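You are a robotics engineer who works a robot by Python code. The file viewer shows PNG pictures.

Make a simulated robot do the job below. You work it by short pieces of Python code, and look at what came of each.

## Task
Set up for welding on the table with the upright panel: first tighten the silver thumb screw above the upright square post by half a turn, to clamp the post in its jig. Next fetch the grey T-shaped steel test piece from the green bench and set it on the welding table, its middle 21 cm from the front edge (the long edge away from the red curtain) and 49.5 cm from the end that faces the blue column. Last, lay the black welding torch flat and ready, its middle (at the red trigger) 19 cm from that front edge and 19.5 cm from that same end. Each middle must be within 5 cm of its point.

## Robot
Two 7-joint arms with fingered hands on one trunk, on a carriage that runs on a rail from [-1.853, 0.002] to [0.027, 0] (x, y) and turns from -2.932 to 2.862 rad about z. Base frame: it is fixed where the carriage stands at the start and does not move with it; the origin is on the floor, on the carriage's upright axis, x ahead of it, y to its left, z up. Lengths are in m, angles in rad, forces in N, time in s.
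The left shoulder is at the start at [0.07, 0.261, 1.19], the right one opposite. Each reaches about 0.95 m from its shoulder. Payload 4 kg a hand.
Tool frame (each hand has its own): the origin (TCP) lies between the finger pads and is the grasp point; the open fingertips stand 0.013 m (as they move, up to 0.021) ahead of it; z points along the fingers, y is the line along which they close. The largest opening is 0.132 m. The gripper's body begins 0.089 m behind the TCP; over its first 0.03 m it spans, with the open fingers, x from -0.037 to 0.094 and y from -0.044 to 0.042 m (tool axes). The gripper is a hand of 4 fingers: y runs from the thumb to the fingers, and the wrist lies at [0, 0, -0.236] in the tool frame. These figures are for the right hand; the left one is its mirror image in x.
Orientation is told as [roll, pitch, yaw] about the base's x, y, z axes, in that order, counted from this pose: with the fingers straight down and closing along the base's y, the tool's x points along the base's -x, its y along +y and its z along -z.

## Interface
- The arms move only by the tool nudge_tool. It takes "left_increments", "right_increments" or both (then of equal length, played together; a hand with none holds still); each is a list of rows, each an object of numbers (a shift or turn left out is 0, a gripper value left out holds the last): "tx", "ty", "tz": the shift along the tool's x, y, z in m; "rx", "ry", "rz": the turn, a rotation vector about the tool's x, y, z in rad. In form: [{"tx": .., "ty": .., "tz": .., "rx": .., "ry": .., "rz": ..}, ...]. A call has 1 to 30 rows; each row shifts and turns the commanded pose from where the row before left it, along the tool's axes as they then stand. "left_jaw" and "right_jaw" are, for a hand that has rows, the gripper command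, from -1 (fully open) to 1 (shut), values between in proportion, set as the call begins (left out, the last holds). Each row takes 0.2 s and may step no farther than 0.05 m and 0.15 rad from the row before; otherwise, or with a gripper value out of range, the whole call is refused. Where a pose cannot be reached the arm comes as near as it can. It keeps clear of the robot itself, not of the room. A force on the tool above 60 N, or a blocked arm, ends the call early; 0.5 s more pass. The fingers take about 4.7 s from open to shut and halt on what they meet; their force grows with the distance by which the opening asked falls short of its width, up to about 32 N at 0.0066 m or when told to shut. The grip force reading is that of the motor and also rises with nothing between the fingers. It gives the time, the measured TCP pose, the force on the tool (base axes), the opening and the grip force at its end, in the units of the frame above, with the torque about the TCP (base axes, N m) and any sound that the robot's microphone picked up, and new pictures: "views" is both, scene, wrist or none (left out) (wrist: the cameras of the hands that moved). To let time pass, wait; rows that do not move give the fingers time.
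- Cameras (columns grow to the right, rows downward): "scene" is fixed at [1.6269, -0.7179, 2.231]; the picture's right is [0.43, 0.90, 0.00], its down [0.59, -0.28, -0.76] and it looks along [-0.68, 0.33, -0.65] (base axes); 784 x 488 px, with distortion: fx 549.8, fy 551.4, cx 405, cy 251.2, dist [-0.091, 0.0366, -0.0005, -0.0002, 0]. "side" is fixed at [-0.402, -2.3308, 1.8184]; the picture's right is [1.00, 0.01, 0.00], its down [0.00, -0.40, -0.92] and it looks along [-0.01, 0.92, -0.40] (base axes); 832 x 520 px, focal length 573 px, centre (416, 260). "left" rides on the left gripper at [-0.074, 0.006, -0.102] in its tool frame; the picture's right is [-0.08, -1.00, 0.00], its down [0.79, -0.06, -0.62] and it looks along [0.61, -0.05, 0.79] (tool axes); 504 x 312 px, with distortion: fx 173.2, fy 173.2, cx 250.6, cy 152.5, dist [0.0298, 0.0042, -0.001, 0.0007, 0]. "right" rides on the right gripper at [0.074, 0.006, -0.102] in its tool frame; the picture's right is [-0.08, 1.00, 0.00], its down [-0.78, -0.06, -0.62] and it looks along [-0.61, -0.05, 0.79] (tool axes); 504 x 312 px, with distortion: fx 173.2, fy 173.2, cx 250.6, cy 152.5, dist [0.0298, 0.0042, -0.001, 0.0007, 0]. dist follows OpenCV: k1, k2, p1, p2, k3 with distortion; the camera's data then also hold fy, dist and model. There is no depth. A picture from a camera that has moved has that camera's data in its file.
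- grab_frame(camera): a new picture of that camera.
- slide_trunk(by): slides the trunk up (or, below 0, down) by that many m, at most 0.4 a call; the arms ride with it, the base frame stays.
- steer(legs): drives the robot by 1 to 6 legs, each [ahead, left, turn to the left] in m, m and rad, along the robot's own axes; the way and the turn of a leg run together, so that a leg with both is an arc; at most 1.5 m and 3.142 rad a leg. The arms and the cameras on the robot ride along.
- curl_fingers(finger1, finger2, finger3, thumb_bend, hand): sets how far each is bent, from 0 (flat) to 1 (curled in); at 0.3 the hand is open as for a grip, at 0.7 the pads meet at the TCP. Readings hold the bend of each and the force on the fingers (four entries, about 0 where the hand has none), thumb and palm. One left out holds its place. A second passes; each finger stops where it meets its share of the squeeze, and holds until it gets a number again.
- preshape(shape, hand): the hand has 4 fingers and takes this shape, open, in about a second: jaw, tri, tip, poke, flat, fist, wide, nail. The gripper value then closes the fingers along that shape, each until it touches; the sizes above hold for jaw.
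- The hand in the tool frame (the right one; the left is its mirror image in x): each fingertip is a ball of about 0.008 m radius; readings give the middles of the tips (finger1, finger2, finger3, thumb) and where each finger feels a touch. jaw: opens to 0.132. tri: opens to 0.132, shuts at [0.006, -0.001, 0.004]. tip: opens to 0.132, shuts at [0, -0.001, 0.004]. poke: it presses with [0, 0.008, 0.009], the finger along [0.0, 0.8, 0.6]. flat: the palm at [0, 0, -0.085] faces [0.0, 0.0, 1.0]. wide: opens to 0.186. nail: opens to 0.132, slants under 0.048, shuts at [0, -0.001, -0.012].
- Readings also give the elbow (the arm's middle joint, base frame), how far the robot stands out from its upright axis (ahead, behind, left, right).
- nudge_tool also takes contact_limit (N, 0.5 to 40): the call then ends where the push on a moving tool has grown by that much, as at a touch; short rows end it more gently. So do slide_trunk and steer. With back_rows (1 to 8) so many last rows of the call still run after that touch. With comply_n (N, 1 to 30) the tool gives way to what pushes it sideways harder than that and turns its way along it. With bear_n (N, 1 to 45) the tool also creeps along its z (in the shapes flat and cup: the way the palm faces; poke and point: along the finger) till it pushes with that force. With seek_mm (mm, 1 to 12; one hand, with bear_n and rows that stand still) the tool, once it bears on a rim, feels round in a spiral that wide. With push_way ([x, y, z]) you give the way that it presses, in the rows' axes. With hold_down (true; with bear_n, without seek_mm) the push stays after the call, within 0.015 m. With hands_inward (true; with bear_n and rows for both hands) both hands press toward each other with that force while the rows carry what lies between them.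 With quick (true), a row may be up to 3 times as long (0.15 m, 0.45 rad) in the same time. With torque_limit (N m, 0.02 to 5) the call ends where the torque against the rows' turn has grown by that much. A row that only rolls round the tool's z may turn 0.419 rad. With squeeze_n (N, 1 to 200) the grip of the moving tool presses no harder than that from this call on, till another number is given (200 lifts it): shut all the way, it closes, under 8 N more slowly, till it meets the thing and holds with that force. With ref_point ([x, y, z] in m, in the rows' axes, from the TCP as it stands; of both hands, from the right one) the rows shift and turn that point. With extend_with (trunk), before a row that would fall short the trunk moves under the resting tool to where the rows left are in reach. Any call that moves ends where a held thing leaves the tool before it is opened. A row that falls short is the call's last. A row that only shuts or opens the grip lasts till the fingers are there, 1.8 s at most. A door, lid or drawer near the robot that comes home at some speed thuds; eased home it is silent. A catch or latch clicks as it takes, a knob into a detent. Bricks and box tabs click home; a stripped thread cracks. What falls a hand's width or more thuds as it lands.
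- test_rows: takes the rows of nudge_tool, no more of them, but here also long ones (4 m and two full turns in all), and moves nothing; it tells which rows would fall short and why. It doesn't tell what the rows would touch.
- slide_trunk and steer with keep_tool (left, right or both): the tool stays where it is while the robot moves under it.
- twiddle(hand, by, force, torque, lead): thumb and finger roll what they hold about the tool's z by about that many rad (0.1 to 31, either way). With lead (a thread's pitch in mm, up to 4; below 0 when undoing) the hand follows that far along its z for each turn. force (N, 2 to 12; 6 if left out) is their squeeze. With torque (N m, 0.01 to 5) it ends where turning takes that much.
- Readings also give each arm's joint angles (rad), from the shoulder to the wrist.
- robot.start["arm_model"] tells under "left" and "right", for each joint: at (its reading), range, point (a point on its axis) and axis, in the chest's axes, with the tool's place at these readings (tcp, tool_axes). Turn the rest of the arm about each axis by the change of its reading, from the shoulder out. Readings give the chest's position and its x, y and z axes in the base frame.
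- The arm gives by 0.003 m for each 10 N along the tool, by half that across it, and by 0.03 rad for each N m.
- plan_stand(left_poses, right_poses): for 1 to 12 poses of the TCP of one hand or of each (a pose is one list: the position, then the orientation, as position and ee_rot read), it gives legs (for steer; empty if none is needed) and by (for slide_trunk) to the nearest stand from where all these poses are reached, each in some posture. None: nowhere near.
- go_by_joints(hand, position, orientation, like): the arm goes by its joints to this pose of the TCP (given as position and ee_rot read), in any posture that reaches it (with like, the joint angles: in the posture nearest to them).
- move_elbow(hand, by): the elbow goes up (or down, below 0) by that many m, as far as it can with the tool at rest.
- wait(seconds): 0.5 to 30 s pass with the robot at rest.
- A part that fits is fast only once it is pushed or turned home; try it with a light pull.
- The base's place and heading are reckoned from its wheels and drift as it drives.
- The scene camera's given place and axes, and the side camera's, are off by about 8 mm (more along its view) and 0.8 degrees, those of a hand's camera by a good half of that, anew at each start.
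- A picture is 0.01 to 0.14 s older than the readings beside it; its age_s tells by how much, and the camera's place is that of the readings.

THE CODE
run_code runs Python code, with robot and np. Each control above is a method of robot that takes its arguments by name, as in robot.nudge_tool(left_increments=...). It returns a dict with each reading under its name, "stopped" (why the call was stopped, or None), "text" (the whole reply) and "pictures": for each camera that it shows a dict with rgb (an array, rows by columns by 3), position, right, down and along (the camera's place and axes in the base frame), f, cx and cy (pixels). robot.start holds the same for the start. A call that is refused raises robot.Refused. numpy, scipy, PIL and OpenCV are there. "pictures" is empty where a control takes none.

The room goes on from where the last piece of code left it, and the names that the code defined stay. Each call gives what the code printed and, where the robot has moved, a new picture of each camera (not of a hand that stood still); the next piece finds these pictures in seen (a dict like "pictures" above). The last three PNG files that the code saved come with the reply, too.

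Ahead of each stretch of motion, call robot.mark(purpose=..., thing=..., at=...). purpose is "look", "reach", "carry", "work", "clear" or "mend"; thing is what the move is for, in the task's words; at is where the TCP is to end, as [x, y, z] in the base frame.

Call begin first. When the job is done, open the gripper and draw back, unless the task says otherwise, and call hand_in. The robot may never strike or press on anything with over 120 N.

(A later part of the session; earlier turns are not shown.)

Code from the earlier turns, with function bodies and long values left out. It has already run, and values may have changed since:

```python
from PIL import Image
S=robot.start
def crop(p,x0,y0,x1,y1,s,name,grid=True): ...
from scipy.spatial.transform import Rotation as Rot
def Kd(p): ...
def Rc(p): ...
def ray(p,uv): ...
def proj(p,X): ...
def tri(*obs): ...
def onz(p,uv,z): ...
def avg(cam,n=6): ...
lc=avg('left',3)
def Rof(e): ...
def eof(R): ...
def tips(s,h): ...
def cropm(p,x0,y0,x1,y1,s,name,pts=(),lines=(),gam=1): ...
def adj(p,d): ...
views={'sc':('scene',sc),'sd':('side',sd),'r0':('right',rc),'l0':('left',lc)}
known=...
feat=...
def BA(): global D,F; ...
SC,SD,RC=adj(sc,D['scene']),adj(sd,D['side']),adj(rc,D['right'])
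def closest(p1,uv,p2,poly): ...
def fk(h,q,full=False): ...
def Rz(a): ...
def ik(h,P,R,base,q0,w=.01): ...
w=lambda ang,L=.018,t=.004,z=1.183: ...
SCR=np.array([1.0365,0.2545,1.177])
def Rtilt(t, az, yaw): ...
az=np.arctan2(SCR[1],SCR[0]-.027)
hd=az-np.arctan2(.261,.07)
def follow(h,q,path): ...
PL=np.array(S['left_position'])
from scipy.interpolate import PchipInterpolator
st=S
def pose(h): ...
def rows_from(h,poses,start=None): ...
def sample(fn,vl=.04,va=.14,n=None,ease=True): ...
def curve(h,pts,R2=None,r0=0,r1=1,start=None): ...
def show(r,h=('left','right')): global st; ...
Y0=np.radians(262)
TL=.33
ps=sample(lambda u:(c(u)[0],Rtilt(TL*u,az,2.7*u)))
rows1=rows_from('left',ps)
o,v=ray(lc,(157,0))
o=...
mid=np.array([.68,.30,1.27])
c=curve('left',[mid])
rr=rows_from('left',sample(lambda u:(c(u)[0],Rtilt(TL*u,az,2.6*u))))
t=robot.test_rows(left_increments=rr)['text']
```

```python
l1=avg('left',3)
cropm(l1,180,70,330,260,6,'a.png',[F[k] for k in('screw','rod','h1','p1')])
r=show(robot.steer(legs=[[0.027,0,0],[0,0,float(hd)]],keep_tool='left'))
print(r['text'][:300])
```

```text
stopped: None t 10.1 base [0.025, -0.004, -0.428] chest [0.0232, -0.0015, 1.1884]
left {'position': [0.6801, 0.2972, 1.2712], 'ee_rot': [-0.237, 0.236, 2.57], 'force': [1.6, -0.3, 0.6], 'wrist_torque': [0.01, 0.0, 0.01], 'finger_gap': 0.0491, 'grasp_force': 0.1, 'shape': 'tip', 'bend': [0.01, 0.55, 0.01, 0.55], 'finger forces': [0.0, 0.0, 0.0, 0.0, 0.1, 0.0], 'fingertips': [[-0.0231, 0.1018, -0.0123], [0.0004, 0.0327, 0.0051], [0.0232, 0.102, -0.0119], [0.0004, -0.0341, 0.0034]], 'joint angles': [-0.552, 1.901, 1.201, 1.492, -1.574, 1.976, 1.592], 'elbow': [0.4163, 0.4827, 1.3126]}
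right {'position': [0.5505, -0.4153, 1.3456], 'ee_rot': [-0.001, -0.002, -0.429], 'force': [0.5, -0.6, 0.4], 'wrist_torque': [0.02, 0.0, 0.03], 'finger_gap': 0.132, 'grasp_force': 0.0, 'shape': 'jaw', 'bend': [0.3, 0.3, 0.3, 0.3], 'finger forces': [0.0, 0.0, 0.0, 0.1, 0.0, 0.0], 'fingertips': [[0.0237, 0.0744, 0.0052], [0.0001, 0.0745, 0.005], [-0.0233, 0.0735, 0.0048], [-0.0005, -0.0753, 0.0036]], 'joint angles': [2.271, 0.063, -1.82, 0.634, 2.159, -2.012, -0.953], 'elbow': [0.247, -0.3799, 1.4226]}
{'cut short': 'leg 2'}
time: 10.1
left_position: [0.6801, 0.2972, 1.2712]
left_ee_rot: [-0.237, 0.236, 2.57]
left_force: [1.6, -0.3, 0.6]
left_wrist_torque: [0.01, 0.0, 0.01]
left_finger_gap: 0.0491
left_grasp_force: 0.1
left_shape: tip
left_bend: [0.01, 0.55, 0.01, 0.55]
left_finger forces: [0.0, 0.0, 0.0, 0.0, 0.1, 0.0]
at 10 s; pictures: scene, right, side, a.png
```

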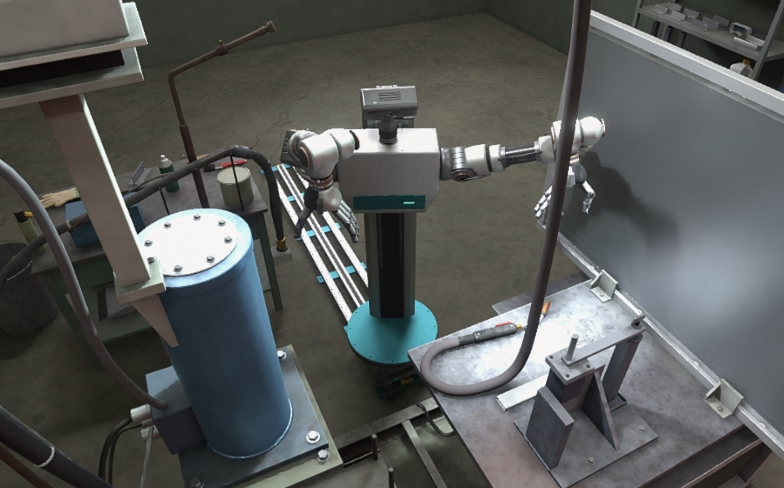

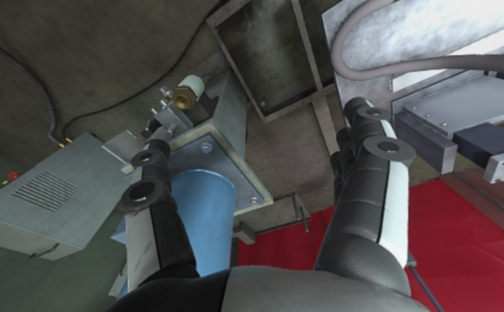

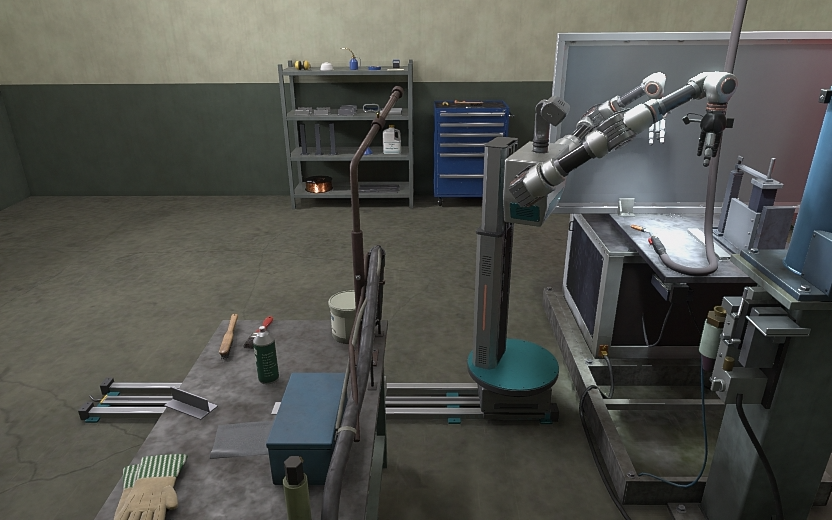

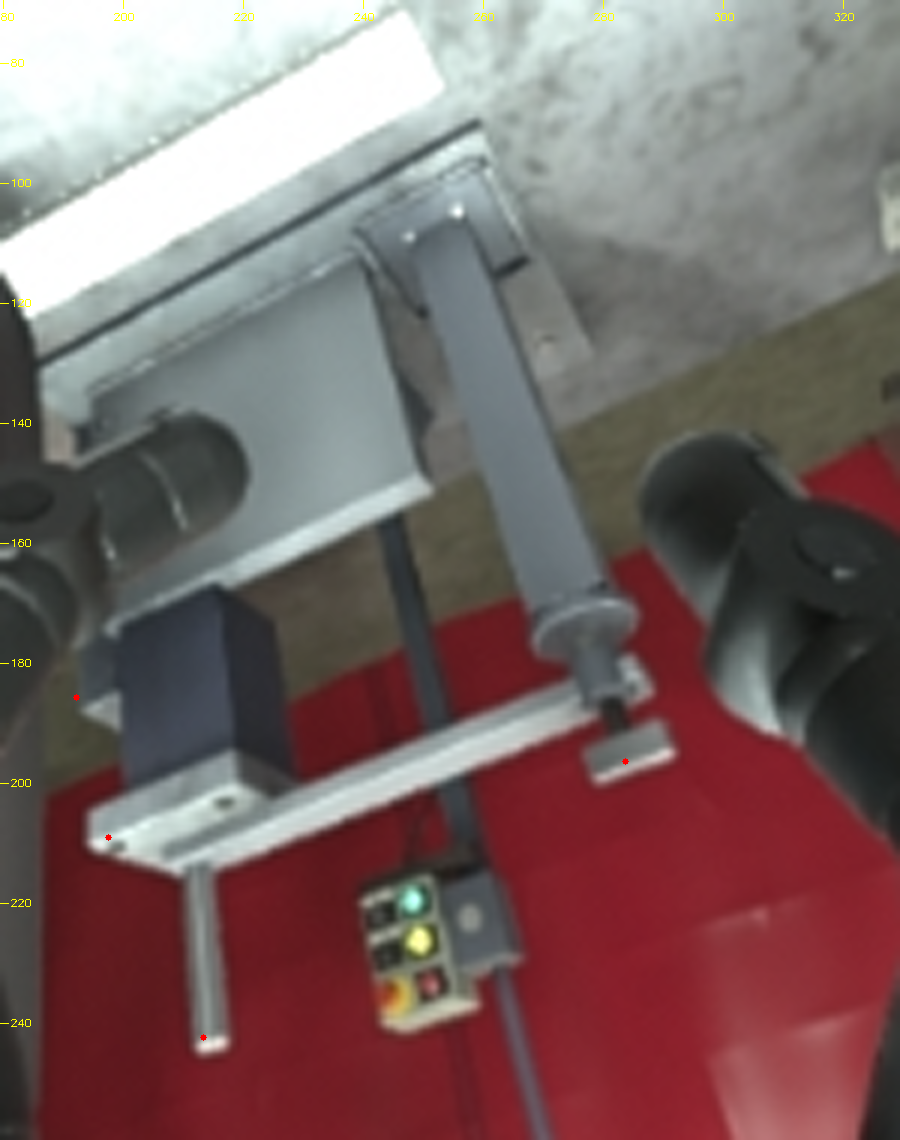

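```python
print(r['text'][-600:])
for mid2 in [(.84,.30,1.25),(.88,.29,1.24)]:
    mid2=np.array(mid2);c=curve('left',[mid2]);fn=lambda u:(c(u)[0],Rtilt(TL,az,2.6+1.0*u))
    rr=rows_from('left',sample(fn));print(len(rr),robot.test_rows(left_increments=rr)['text'][:250])
    Rm=fn(1)[1];h0=-.428
    for order in ['up','turn']:
        path=[(*fn(t),(.025,h0,1.19)) for t in np.linspace(0,1,8)]
        if order=='up': path+=[(mid2,Rm,(.025,h0,1.19+.2*t)) for t in np.linspace(0,1,6)]+[(mid2,Rm,(.025,h0+(hd-h0)*t,1.39)) for t in np.linspace(0,1,6)]
        else: path+=[(mid2,Rm,(.025,h0+(hd-h0)*t,1.19)) for t in np.linspace(0,1,6)]+[(mid2,Rm,(.025,hd,1.19+.2*t)) for t in np.linspace(0,1,6)]
        path+=[(mid2+(SCR+[0,0,.004]-mid2)*t,Rtilt(TL,az,3.6+(Y0-3.6)*t),(.025,hd,1.39)) for t in np.linspace(0,1,8)]
        o=follow('left',np.array(st['left_joint angles']),path)
        print(order)
        for i in [7,10,13,16,19,23,27]: print(i,o[i][0].round(2),round(o[i][1],4),round(o[i][2],3),o[i][3][3].round(2))
```

```text
ght_shape: jaw
right_bend: [0.3, 0.3, 0.3, 0.3]
right_finger forces: [0.0, 0.0, 0.0, 0.1, 0.0, 0.0]
right_fingertips: [[0.0237, 0.0744, 0.0052], [0.0001, 0.0745, 0.005], [-0.0233, 0.0735, 0.0048], [-0.0005, -0.0753, 0.0036]]
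right_joint angles: [2.271, 0.063, -1.82, 0.634, 2.159, -2.012, -0.953]
right_elbow: [0.247, -0.3799, 1.4226]
trunk travel left (down, up): [-0.667, 0.273]
robot x, y, heading: [0.025, -0.004, -0.428]
stands out: [0.7, 1.949, 0.671, 0.977]
chest position: [0.0232, -0.0015, 1.1884]
chest axes: [[0.9094, -0.4159, 0.0], [0.4159, 0.9094, 0.0], [0.0, 0.0, 1.0]]
cut short: leg 2
9 every row is in reach
left fingertips at the last pose, as now bent (base frame): [[0.861, 0.198, 1.261], [0.856, 0.272, 1.248], [0.9, 0.218, 1.276], [0.827, 0.332, 1.244]]
up
7 [-0.83  2.18  1.17  0.86 -1.57  1.71  2.26] 0.0 0.0 [0.48 0.4  1.34]
10 [-0.91  2.07  1.15  1.05 -1.58  1.59  2.36] 0.0 0.0 [0.48 0.42 1.38]
13 [-1.07  1.97  1.1   1.2  -1.6   1.38  2.46] 0.0 0.0 [0.48 0.45 1.46]
16 [-0.9   1.51  1.23  1.38 -1.88  1.63  2.41] 0.0 0.0 [0.49 0.44 1.39]
19 [-1.01  0.98  1.8   1.46 -2.17  1.89  2.13] 0.0 0.0 [0.49 0.36 1.3 ]
23 [-0.89  1.15  1.62  1.15 -2.25  1.73  2.49] 0.0 0.0 [0.55 0.32 1.31]
27 [-1.05  1.6   1.11  0.31 -1.65  1.28  2.83] 0.0 0.0 [0.63 0.21 1.4 ]
turn
7 [-0.83  2.18  1.17  0.86 -1.57  1.71  2.26] 0.0 0.0 [0.48 0.4  1.34]
10 [-0.49  1.8   1.15  1.07 -1.9   1.95  2.25] 0.0 0.0 [0.52 0.39 1.28]
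13 [ 1.21  2.06 -0.55  1.12 -1.87  1.96  2.11] 0.0 0.0 [0.51 0.35 1.27]
16 [ 1.45  2.12 -0.91  1.29 -1.82  1.83  2.19] 0.0 0.0 [0.49 0.38 1.31]
19 [ 1.64  2.21 -1.3   1.43 -1.82  1.59  2.26] 0.0 0.0 [0.47 0.39 1.38]
23 [ 1.68  1.99 -1.39  1.11 -1.87  1.5   2.6 ] 0.0 0.0 [0.53 0.35 1.38]
27 [ 1.67  1.55 -1.53  0.32 -1.73  1.29  2.83] 0.0 0.0 [0.63 0.21 1.4 ]
9 every row is in reach
left fingertips at the last pose, as now bent (base frame): [[0.901, 0.188, 1.251], [0.896, 0.262, 1.237], [0.94, 0.208, 1.265], [0.867, 0.322, 1.234]]
up
7 [-0.93  2.3   1.18  0.62 -1.54  1.66  2.15] 0.0 0.0 [0.51 0.35 1.34]
10 [-1.01  2.17  1.16  0.84 -1.54  1.54  2.28] 0.0 0.0 [0.5  0.39 1.38]
13 [-1.15  2.09  1.1   1.   -1.53  1.32  2.38] 0.0 0.0 [0.5  0.41 1.46]
16 [-0.94  1.62  1.16  1.22 -1.81  1.51  2.38] 0.0 0.0 [0.51 0.42 1.41]
19 [-1.01  1.06  1.74  1.32 -2.18  1.81  2.12] 0.0 0.0 [0.52 0.35 1.31]
23 [-0.9   1.22  1.58  1.04 -2.22  1.66  2.48] 0.0 0.0 [0.56 0.31 1.33]
27 [-1.06  1.6   1.12  0.31 -1.66  1.28  2.83] 0.0 0.0 [0.63 0.21 1.4 ]
turn
7 [-0.93  2.3   1.18  0.62 -1.54  1.66  2.15] 0.0 0.0 [0.51 0.35 1.34]
10 [-0.59  1.89  1.11  0.9  -1.82  1.82  2.2 ] 0.0 0.0 [0.53 0.37 1.3 ]
13 [ 1.2   1.92 -0.42  1.   -2.07  1.98  2.04] 0.0 0.0 [0.55 0.32 1.26]
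16 [ 1.47  2.01 -0.89  1.16 -1.93  1.82  2.14] 0.0 0.0 [0.53 0.35 1.3 ]
19 [ 1.66  2.11 -1.33  1.29 -1.85  1.56  2.23] 0.0 0.0 [0.5  0.37 1.38]
23 [ 1.7   1.92 -1.41  1.01 -1.88  1.47  2.56] 0.0 0.0 [0.55 0.33 1.38]
27 [ 1.68  1.55 -1.54  0.32 -1.73  1.29  2.83] 0.0 0.0 [0.63 0.21 1.4 ]
at 10 s; pictures: scene, side
```

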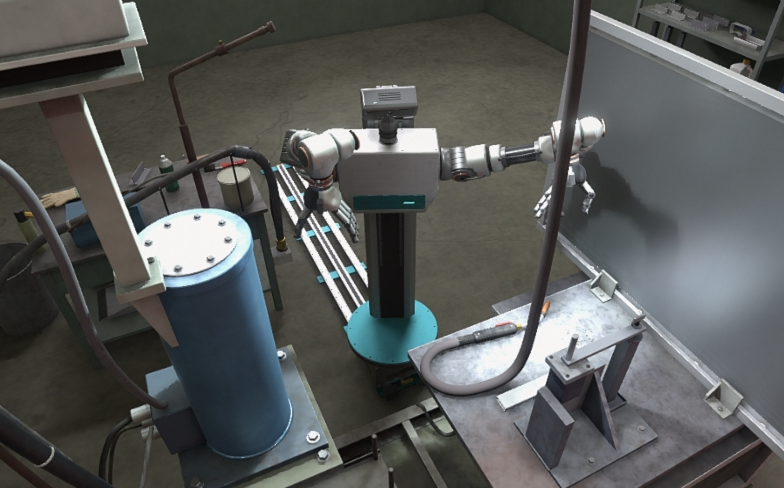

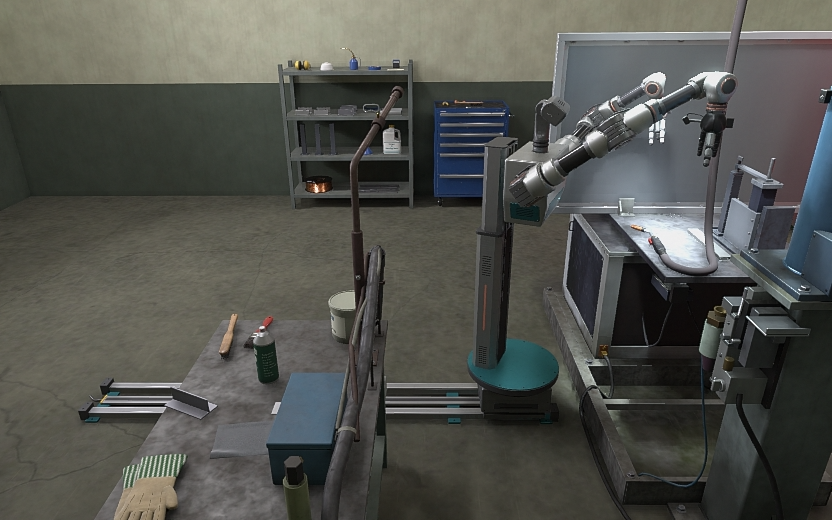

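```python
mid2=np.array([.88,.295,1.245]);c=curve('left',[mid2]);fn=lambda u:(c(u)[0],Rtilt(TL,az,2.6+1.0*u))
show(robot.nudge_tool(left_increments=rows_from('left',sample(fn))),'left')
l2=avg('left',3)
r=show(robot.slide_trunk(by=0.2,keep_tool='left'),'left')
if not r['stopped'] and 'cut short' not in r:
    r=show(robot.steer(legs=[[0,0,float(hd-st['robot x, y, heading'][2])]],keep_tool='left'))
```

```text
stopped: None t 12.3 base [0.025, -0.004, -0.428] chest [0.0231, -0.0005, 1.1907]
left {'position': [0.8798, 0.2952, 1.2459], 'ee_rot': [0.07, 0.319, -2.676], 'force': [-0.4, -0.2, -0.2], 'wrist_torque': [0.01, 0.01, 0.01], 'finger_gap': 0.0491, 'grasp_force': 0.1, 'shape': 'tip', 'bend': [0.01, 0.55, 0.01, 0.55], 'finger forces': [0.0, 0.0, 0.0, 0.0, 0.0, 0.0], 'fingertips': [[-0.0231, 0.1018, -0.0123], [0.0004, 0.0327, 0.0051], [0.0232, 0.102, -0.0119], [0.0004, -0.0341, 0.0034]], 'joint angles': [-0.883, 2.323, 1.016, 0.588, -1.414, 1.625, 2.121], 'elbow': [0.5023, 0.3464, 1.3513]}
{"left joints allow a turn about the tool's z of": [5.061, -0.873]}
stopped: None t 15.7 base [0.025, -0.004, -0.428] chest [0.0241, 0.0003, 1.3894]
left {'position': [0.8796, 0.2951, 1.2461], 'ee_rot': [0.07, 0.323, -2.675], 'force': [0.1, 0.1, 0.1], 'wrist_torque': [0.01, 0.01, 0.01], 'finger_gap': 0.0491, 'grasp_force': 0.0, 'shape': 'tip', 'bend': [0.01, 0.55, 0.01, 0.55], 'finger forces': [0.0, 0.1, 0.0, 0.0, 0.1, 0.0], 'fingertips': [[-0.0231, 0.1018, -0.0123], [0.0004, 0.0327, 0.0051], [0.0232, 0.102, -0.0119], [0.0004, -0.0341, 0.0034]], 'joint angles': [-1.086, 2.1, 0.981, 0.993, -1.463, 1.29, 2.358], 'elbow': [0.4993, 0.4071, 1.4716]}
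stopped: None t 21.3 base [0.0248, -0.0006, -1.061] chest [0.024, -0.0016, 1.3899]
left {'position': [0.8807, 0.2947, 1.2458], 'ee_rot': [0.074, 0.322, -2.676], 'force': [0.5, -0.1, 0.3], 'wrist_torque': [0.0, 0.03, 0.03], 'finger_gap': 0.0491, 'grasp_force': 0.0, 'shape': 'tip', 'bend': [0.01, 0.55, 0.01, 0.55], 'finger forces': [0.1, 0.0, 0.0, 0.0, 0.0, 0.0], 'fingertips': [[-0.0231, 0.1018, -0.0123], [0.0004, 0.0327, 0.0051], [0.0232, 0.102, -0.0119], [0.0004, -0.0341, 0.0034]], 'joint angles': [-0.716, 1.073, 1.707, 1.333, -2.412, 1.946, 1.991], 'elbow': [0.535, 0.3211, 1.2772]}
right {'position': [0.2012, -0.6466, 1.5455], 'ee_rot': [0.003, -0.002, -1.064], 'force': [0.5, -0.5, 0.8], 'wrist_torque': [-0.02, 0.01, 0.02], 'finger_gap': 0.132, 'grasp_force': 0.0, 'shape': 'jaw', 'bend': [0.3, 0.3, 0.3, 0.3], 'finger forces': [0.1, 0.0, 0.1, 0.1, 0.0, 0.0], 'fingertips': [[0.0237, 0.0744, 0.0052], [0.0001, 0.0745, 0.005], [-0.0233, 0.0735, 0.0048], [-0.0005, -0.0753, 0.0036]], 'joint angles': [2.271, 0.065, -1.82, 0.639, 2.159, -2.011, -0.951], 'elbow': [-0.022, -0.437, 1.6231]}
at 21 s; pictures: scene, right, left, side
```

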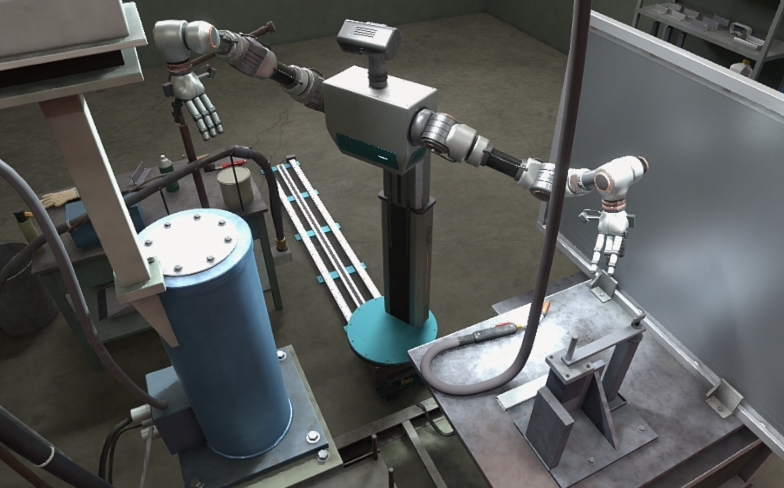

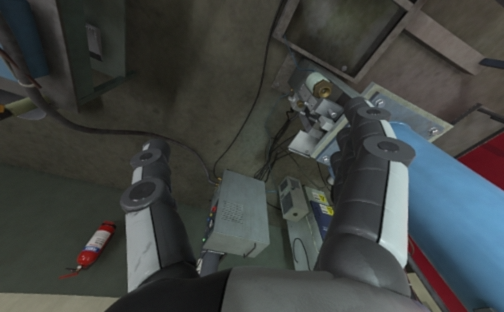

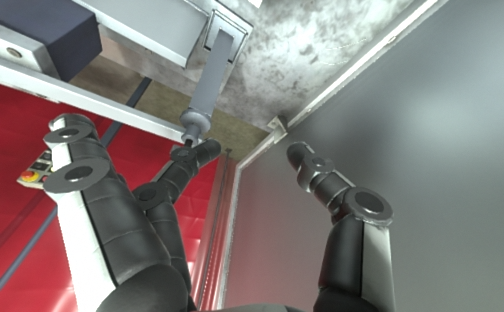

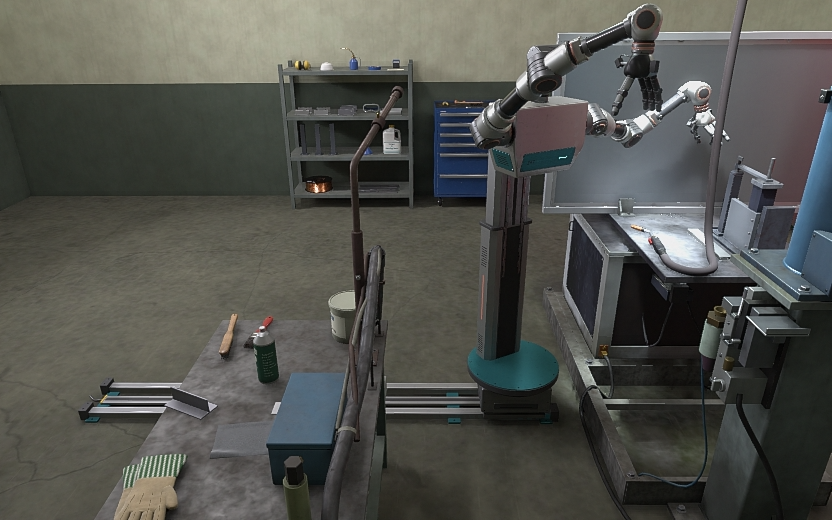

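```python
l3=avg('left',3)
for tl in [.30,.32,.34,.36]:
  for y0 in [np.radians(262),np.radians(269)]:
    Rg=Rtilt(tl,az,y0);G=SCR-Rg@np.array([0,-.001,.004])
    c=curve('left',[G+[0,0,.035]]);fn=lambda u:(c(u)[0],Rtilt(TL+(tl-TL)*u,az,3.6+(y0-3.6)*u))
    ps=sample(fn)+[(G+[0,0,.017],Rg),(G,Rg)]+[(G,Rtilt(tl,az,y0-a)) for a in np.linspace(0,3.3,10)[1:]]
    t=robot.test_rows(left_increments=rows_from('left',ps));print(tl,round(y0,2),len(ps),t['text'].split('\n')[0])
```

```text
0.3 4.57 19 every row is in reach
0.3 4.69 20 every row is in reach
0.32 4.57 19 every row is in reach
0.32 4.69 20 every row is in reach
0.34 4.57 19 every row is in reach
0.34 4.69 20 every row is in reach
0.36 4.57 19 every row is in reach
0.36 4.69 20 every row is in reach
at 21 s; pictures: scene, side
```

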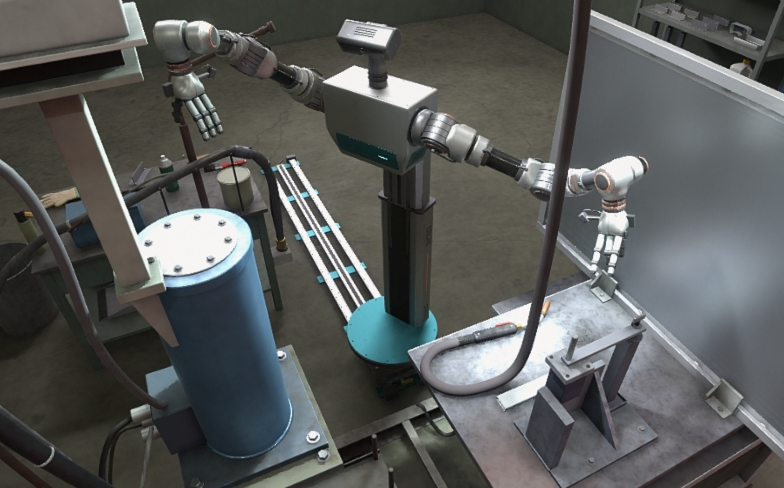

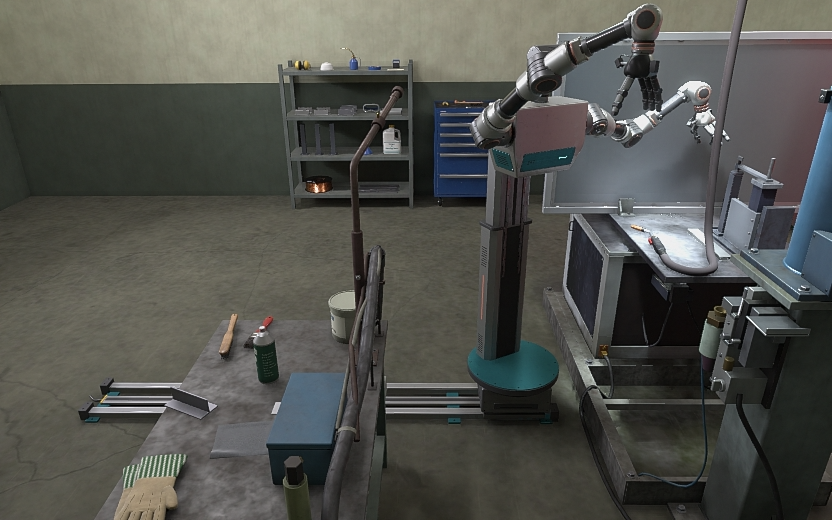

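```python
tl=.31;y0=np.radians(264)
Rg=Rtilt(tl,az,y0);G=SCR-Rg@np.array([0,-.001,.004])
c=curve('left',[G+[0,0,.038]]);fn=lambda u:(c(u)[0],Rtilt(TL+(tl-TL)*u,az,3.6+(y0-3.6)*u))
show(robot.nudge_tool(left_increments=rows_from('left',sample(fn)),left_jaw=.45),'left')
l4=avg('left',3);s4=adj(avg('scene',4),D['scene']);d4=adj(avg('side',4),D['side'])
def wing(c,ang,L=.018,t=.004,h=.007):
    q=lambda z:[c+[0,0,z]+Rz(ang)@np.array([i*L,j*t,0]) for i,j in[(1,1),(1,-1),(-1,-1),(-1,1),(1,1)]]
    a,b=q(h),q(-h);return [a,b]+[[a[i],b[i]] for i in range(4)]
TT=tips(st,'left')
cropm(l4,190,70,320,190,8,'a.png',TT,wing(SCR,np.pi/2))
cropm(s4,600,270,680,350,12,'b.png',TT,wing(SCR,np.pi/2))
cropm(d4,715,120,775,180,14,'c.png',TT,wing(SCR,np.pi/2))
```

```text
stopped: None t 23.5 base [0.0248, -0.0006, -1.059] chest [0.0241, -0.0018, 1.3898]
left {'position': [1.0358, 0.2531, 1.2198], 'ee_rot': [0.291, 0.105, -1.655], 'force': [-0.6, -0.4, 0.3], 'wrist_torque': [0.06, -0.01, 0.01], 'finger_gap': 0.0366, 'grasp_force': 0.1, 'shape': 'tip', 'bend': [0.01, 0.59, 0.01, 0.59], 'finger forces': [0.0, 0.0, 0.0, 0.0, 0.1, 0.0], 'fingertips': [[-0.0231, 0.1033, -0.0125], [0.0001, 0.0266, 0.0054], [0.0231, 0.1024, -0.0119], [-0.0004, -0.0281, 0.0025]], 'joint angles': [-0.841, 1.686, 0.862, 0.182, -1.576, 1.34, 2.803], 'elbow': [0.6384, 0.1894, 1.4195]}
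{"left joints allow a turn about the tool's z of": [5.76, -0.175]}
at 23 s; pictures: scene, left, side, a.png, b.png, c.png
```

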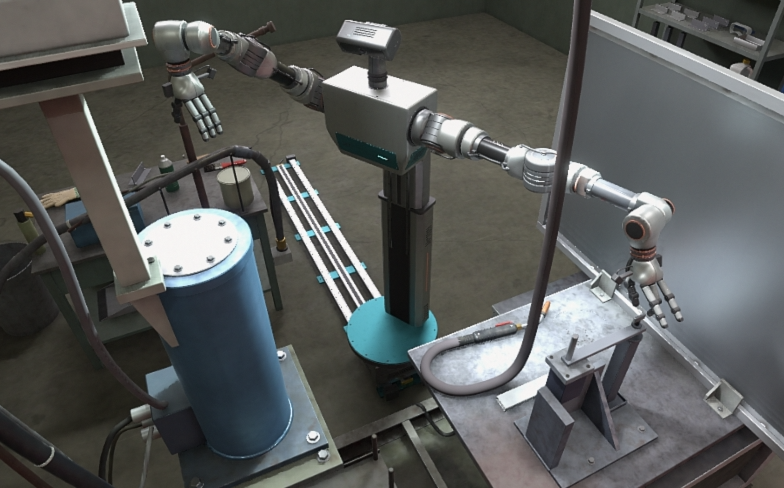

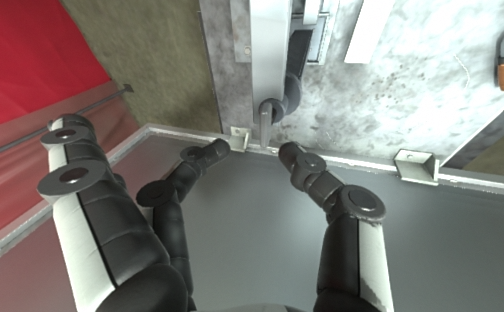

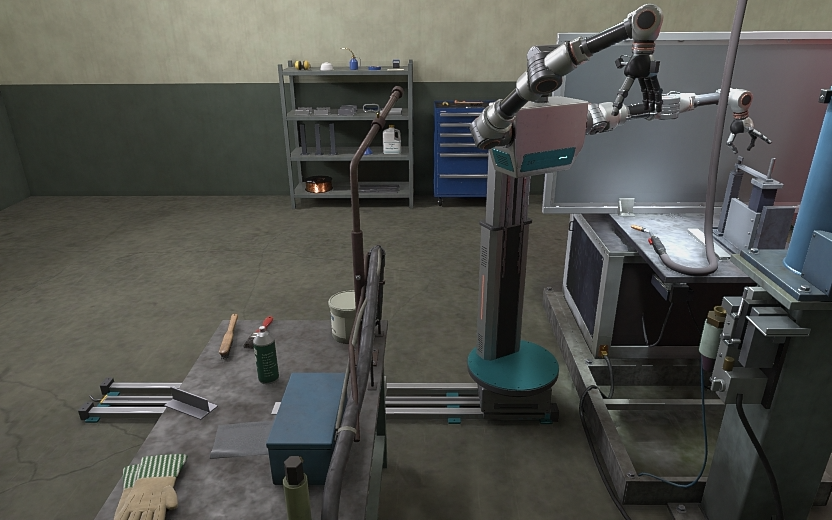

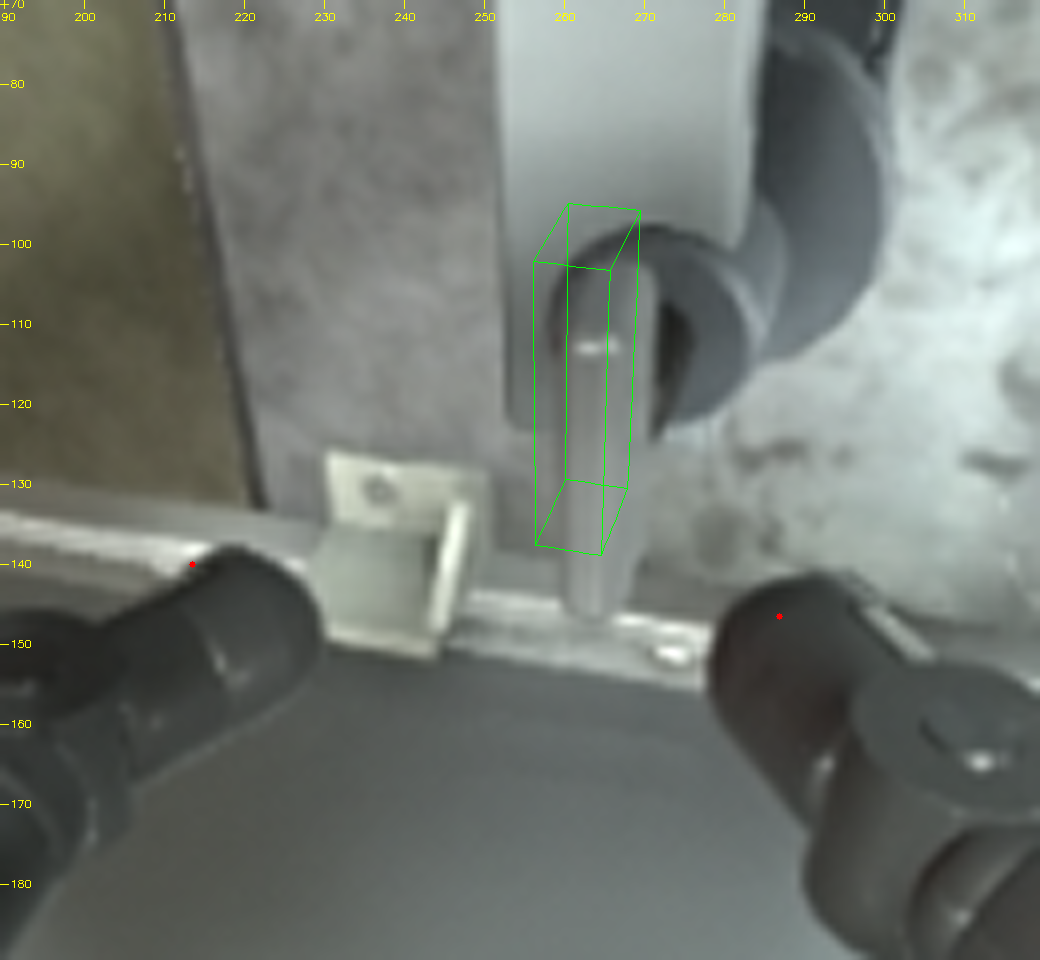

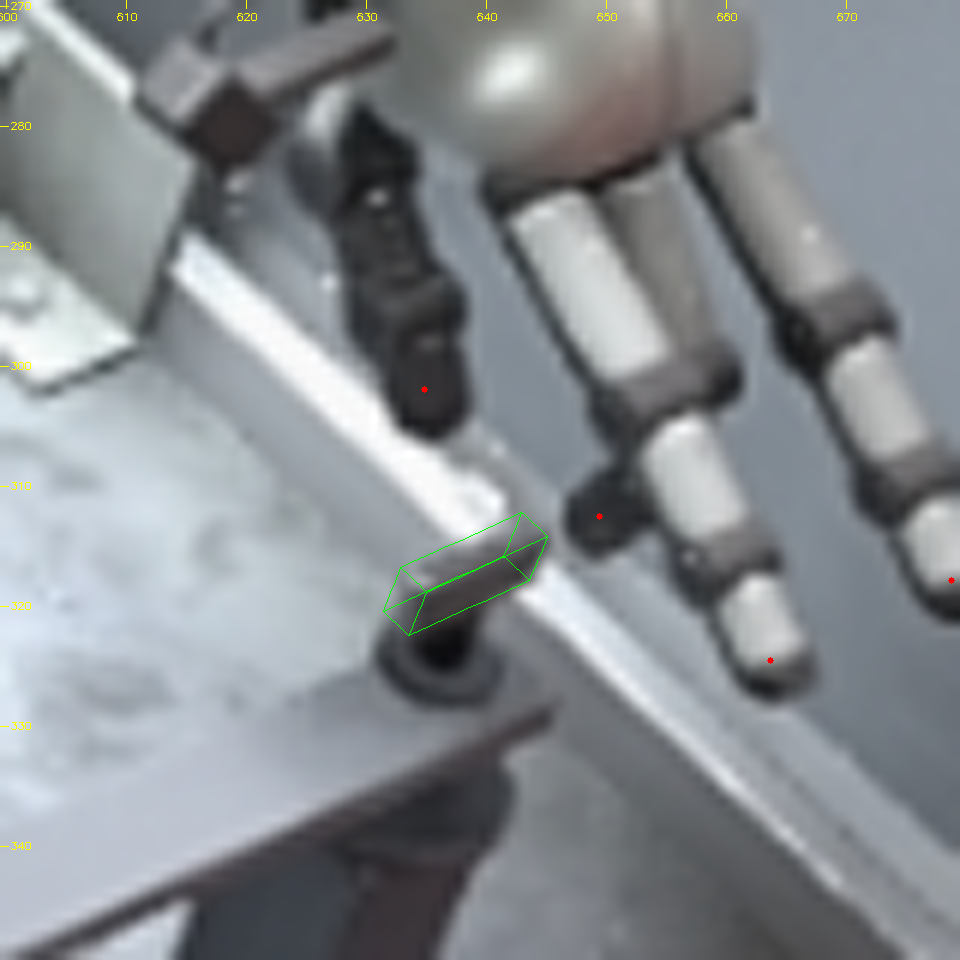

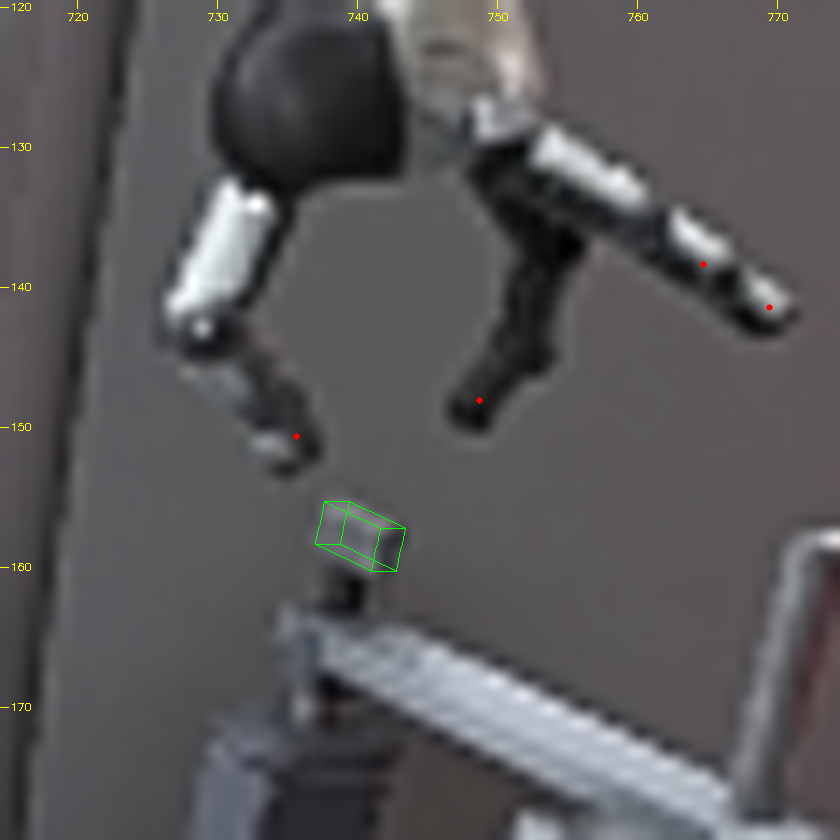

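```python
views['l1']=('left',l1);views['l4']=('left',l4)
known+=[('l4',TT[1],(218.8,148.3)),('l4',TT[3],(290,153.5))]*2+[('sc',TT[3],(635.3,302.7)),('sc',TT[1],(649.6,312.7)),('sc',TT[0],(664,324.8)),('sd',TT[3],(735,151.4)),('sd',TT[1],(748,148.8)),('sd',TT[0],(769.3,141.8))]*2
feat['wa']={'l1':(278.8,199.7),'l4':(264,111),'sc':(633.3,318),'sd':(742.5,156.8)}
feat['wb']={'l1':(291.5,194.5),'l4':(263.5,146.7),'sc':(644.3,313.3),'sd':(738.2,155)}
feat['rod']['l1']=(214.7,243.5);feat['h1']['l1']=(199,210.5);feat['p1']['l1']=(193,187.5)
BA()
print((F['wa']+F['wb'])/2,F['wb']-F['wa'])
```

```text
sc [-0.  -0.1]; sc [-0.  -0.4]; sc [ 0.2 -0. ]; sc [0.1 0. ]; sc [ 0.1 -0.2]; sc [-0.3  0.2]; sc [0.6 0.3]; sd [-0.3 -0.1]; sd [-0.1  0.1]; sd [-0.2  0.1]; sd [-0.2  0.2]; sd [-0.   0.1]; sd [0.3 0.1]; sd [0.1 0.3]; l4 [-0.2 -0.6]; l4 [-0.6  0.2]; l4 [-0.2 -0.6]; l4 [-0.6  0.2]; sc [-0.3 -0.4]; sc [-0.   0.2]; sc [-0.1  0.2]; sd [ 0.4 -0.4]; sd [ 0.5 -0.4]; sd [-0.1  0.1]; sc [-0.3 -0.4]; sc [-0.   0.2]; sc [-0.1  0.2]; sd [ 0.4 -0.4]; sd [ 0.5 -0.4]; sd [-0.1  0.1]; 
 corner [ 0.5899 -0.1977  0.7945] [[-0.3, -0.7], [0.5, 0.6], [0.4, 0.0]]
 tip [0.6265 0.3485 0.8163] [[0.2, 0.1], [-0.1, -0.4], [-0.2, -0.1]]
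 trig [0.6445 0.14   0.8211] [[0.1, 0.2], [0.2, -0.2], [-0.1, -0.2]]
 nut [0.6765 0.183  0.8186] [[-0.1, 0.1], [0.1, 0.0]]
 screw [1.0362 0.253  1.1852] [[0.0, -0.2], [0.1, 0.2]]
 rod [1.043  0.0212 1.2345] [[-0.0, 0.0], [-0.0, -0.0], [0.0, 0.0]]
 h1 [ 1.0123 -0.0059  1.1366] [[-0.0, 0.1], [0.1, 0.1], [-0.1, 0.0], [-0.1, -0.0]]
 h2 [ 1.0777 -0.0059  1.1368] [[-0.0, 0.2], [-0.1, 0.3], [-0.6, -0.1]]
 h3 [1.0781 0.0581 1.1386] [[-0.0, 0.0], [0.1, 0.0]]
 p1 [ 1.0297 -0.0402  1.0375] [[-0.4, 0.1], [0.1, 0.3], [-0.2, -0.2], [0.2, -0.2]]
 p2 [ 1.1467 -0.0399  1.0386] [[0.0, -0.1], [-0.0, -0.1], [0.2, 0.0]]
 p3 [ 1.1468 -0.0131  1.0401] [[0.2, -0.1], [-0.4, -0.1]]
 base [ 0.9738 -0.0405  0.8098] [[-0.1, 0.0], [0.2, 0.1]]
 Ta [-1.1827 -0.8794  0.7425] [[-0.0, 0.1], [-0.0, -0.1]]
 Tb [-1.048  -0.9421  0.7439] [[-0.0, 0.1], [-0.0, -0.1]]
 Tc [-1.0654 -0.9726  0.6969] [[0.0, -0.1], [0.0, 0.0]]
 can [-0.9136 -0.7658  0.8907] [[-0.0, 0.0], [-0.0, -0.0]]
 bench [-0.5436 -0.379   0.6948] [[0.1, -0.4], [0.1, 0.3]]
 brush [-1.001  -0.3736  0.7081] [[-0.0, 0.1], [-0.0, -0.1]]
 tanktop [0.4837 0.2116 0.7253] [[-0.1, 0.6], [-0.3, -0.7]]
 wa [1.0362 0.2363 1.1845] [[-0.4, 0.3], [0.0, 0.0], [0.6, -0.0], [-0.2, 0.7]]
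 wb [1.0359 0.2751 1.1843] [[0.3, 0.4], [0.1, -0.2], [0.4, -0.3], [-0.3, 0.5]]
 {'scene': array([ 0.002 ,  0.0078,  0.005 , -0.0003,  0.0016, -0.0012]), 'side': array([-0.0088, -0.0041,  0.0038, -0.0001,  0.0076,  0.0015]), 'right': array([-0.0036,  0.0025,  0.0008,  0.0015,  0.0018, -0.0041]), 'left': array([-0.0043,  0.001 ,  0.0033, -0.003 , -0.0061, -0.0048])}
[1.03605266 0.25567765 1.18441684] [-0.00027834  0.03879036 -0.00019474]
at 23 s; pictures: none, as the robot has not moved
```

```python
SCR=np.array([1.036,0.2552,1.178]);PIN=np.array([0,-.001,.004])
G=SCR-Rg@PIN
r=show(robot.nudge_tool(left_increments=rows_from('left',sample(curve('left',[G],Rg),vl=.012)),left_jaw=.62),'left')
if not r['stopped'] and np.linalg.norm(r['left_force'])<3:
    r=show(robot.nudge_tool(left_increments=[{}]*2,left_jaw=1,squeeze_n=18),'left')
def look(ang,c=None):
    global l5,s5
    c=SCR if c is None else c
    l5=adj(avg('left',2),D['left']);s5=adj(avg('scene',3),D['scene']);d5=adj(avg('side',3),D['side'])
    TT=tips(st,'left')
    cropm(l5,200,95,310,200,8,'a.png',gam=.8)
    cropm(l5,200,95,310,200,8,'b.png',TT,wing(c,ang,.0195,.0035),gam=.8)
    cropm(s5,610,285,670,345,10,'c.png',gam=.8);cropm(d5,715,130,765,180,12,'d.png',gam=.8)
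    Image.fromarray(np.hstack([np.array(Image.open(n)) for n in('c.png','d.png')])).save('c.png')
    import os;os.remove('d.png')
look(np.pi/2)
```

```text
stopped: None t 24.9 base [0.0248, -0.0006, -1.059] chest [0.024, 0.0001, 1.39]
left {'position': [1.0358, 0.2559, 1.181], 'ee_rot': [0.292, 0.106, -1.665], 'force': [-0.7, -0.3, 0.1], 'wrist_torque': [0.0, -0.02, 0.06], 'finger_gap': 0.0248, 'grasp_force': 0.1, 'shape': 'tip', 'bend': [0.01, 0.62, 0.01, 0.62], 'finger forces': [0.1, 0.0, 0.0, 0.0, 0.0, 0.1], 'fingertips': [[-0.022, 0.1016, -0.0115], [0.0005, 0.0217, 0.0052], [0.023, 0.1024, -0.0123], [-0.0005, -0.0227, 0.0033]], 'joint angles': [-1.035, 1.653, 0.857, 0.209, -1.391, 1.265, 2.801], 'elbow': [0.6388, 0.1967, 1.3988]}
{"left joints allow a turn about the tool's z of": [5.76, -0.175]}
stopped: None t 26.8 base [0.0248, -0.0006, -1.059] chest [0.0243, -0.0001, 1.39]
Traceback (most recent call last):
  File "code19", line 6, in <module>
    r=show(robot.nudge_tool(left_increments=[{}]*2,left_jaw=1,squeeze_n=18),'left')
  File "code10", line 29, in show
    print(a,{k[len(a)+1:]:np.round(v,4).tolist() if not isinstance(v,str) else v for k,v in r.items() if k.startswith(a+'_')})
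                          ~~~~~~~~^^^^^
ValueError: setting an array element with a sequence. The requested array has an inhomogeneous shape after 1 dimensions. The detected shape was (4,) + inhomogeneous part.
at 27 s; pictures: scene, left, side
```

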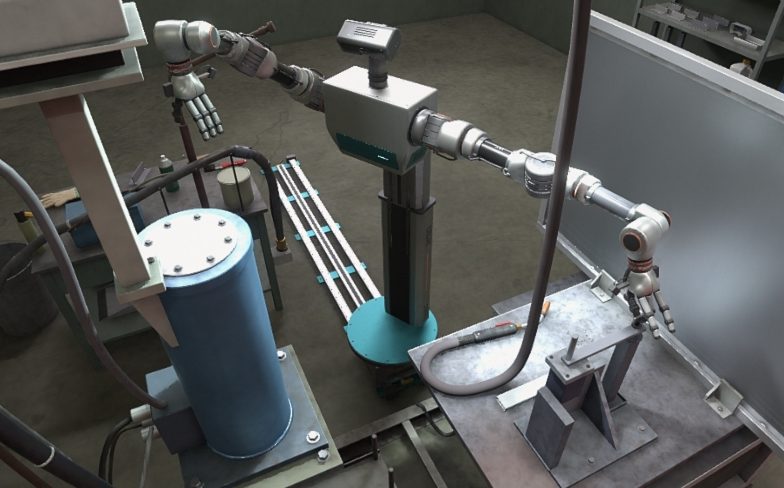

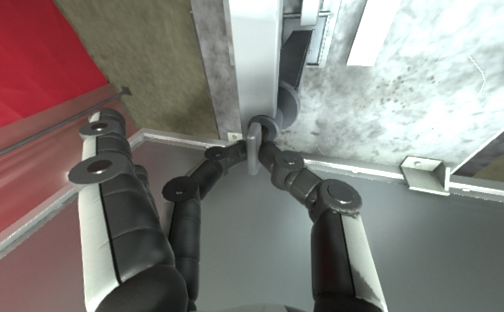

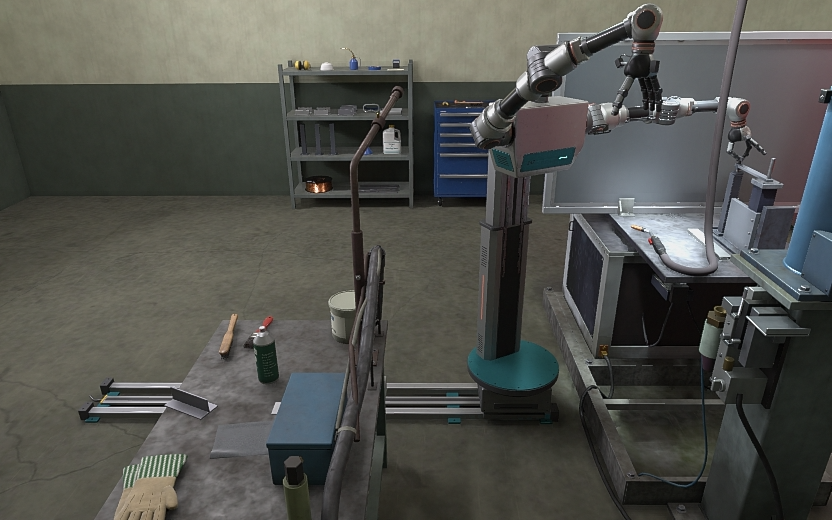

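```python
def show(r,h=('left','right')):
    global st
    st=r
    print('stopped:',r['stopped'],'t',r['time'],'base',r['robot x, y, heading'],'chest',r['chest position'])
    for a in ([h] if isinstance(h,str) else h):
        print(a,{k[len(a)+1:]:v for k,v in r.items() if k.startswith(a+'_')})
    ex={k:v for k,v in r.items() if k not in S and not k.startswith(('left_','right_'))}
    if ex: print(ex)
    return r
show(st,'left')
import os
def look(ang,c=None):
    global l5,s5
    c=SCR if c is None else c
    l5=adj(avg('left',2),D['left']);s5=adj(avg('scene',3),D['scene']);d5=adj(avg('side',3),D['side'])
    TT=tips(st,'left')
    cropm(s5,610,285,670,345,10,'c.png',gam=.8);A=np.array(Image.open('c.png'));cropm(d5,715,130,765,180,12,'c.png',gam=.8)
    Image.fromarray(np.hstack([A,np.array(Image.open('c.png'))])).save('c.png')
    cropm(l5,205,100,305,195,6,'a.png',gam=.8);A=np.array(Image.open('a.png'))
    cropm(l5,205,100,305,195,6,'a.png',TT,wing(c,ang,.0195,.0035),gam=.8)
    Image.fromarray(np.hstack([A,np.array(Image.open('a.png'))])).save('a.png')
look(np.pi/2)
```

```text
stopped: None t 26.8 base [0.0248, -0.0006, -1.059] chest [0.0243, -0.0001, 1.39]
left {'position': [1.0358, 0.2558, 1.1806], 'ee_rot': [0.29, 0.106, -1.665], 'force': [-0.3, 0.1, -0.7], 'mean force': [-0.19, 0.02, 0.02], 'wrist_torque': [0.03, 0.07, 0.03], 'finger_gap': 0.0053, 'grasp_force': 7.9, 'shape': 'tip', 'bend': [0.14, 0.7, 0.14, 0.68], 'finger forces': [0.1, 12.2, 0.0, 0.1, 12.7, 0.1], 'fingertips': [[-0.0228, 0.0899, -0.0016], [0.0, 0.0091, 0.0045], [0.0226, 0.0905, -0.0011], [0.0001, -0.011, 0.0026]], 'touch': [None, [-0.0002, 0.0037, 0.0033], None, [-0.0004, -0.0051, 0.0063]], 'joint angles': [-1.035, 1.655, 0.857, 0.209, -1.391, 1.267, 2.801], 'elbow': [0.6388, 0.1967, 1.3988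]}
{"left joints allow a turn about the tool's z of": [5.76, -0.175]}
at 27 s; pictures: c.png, a.png
```

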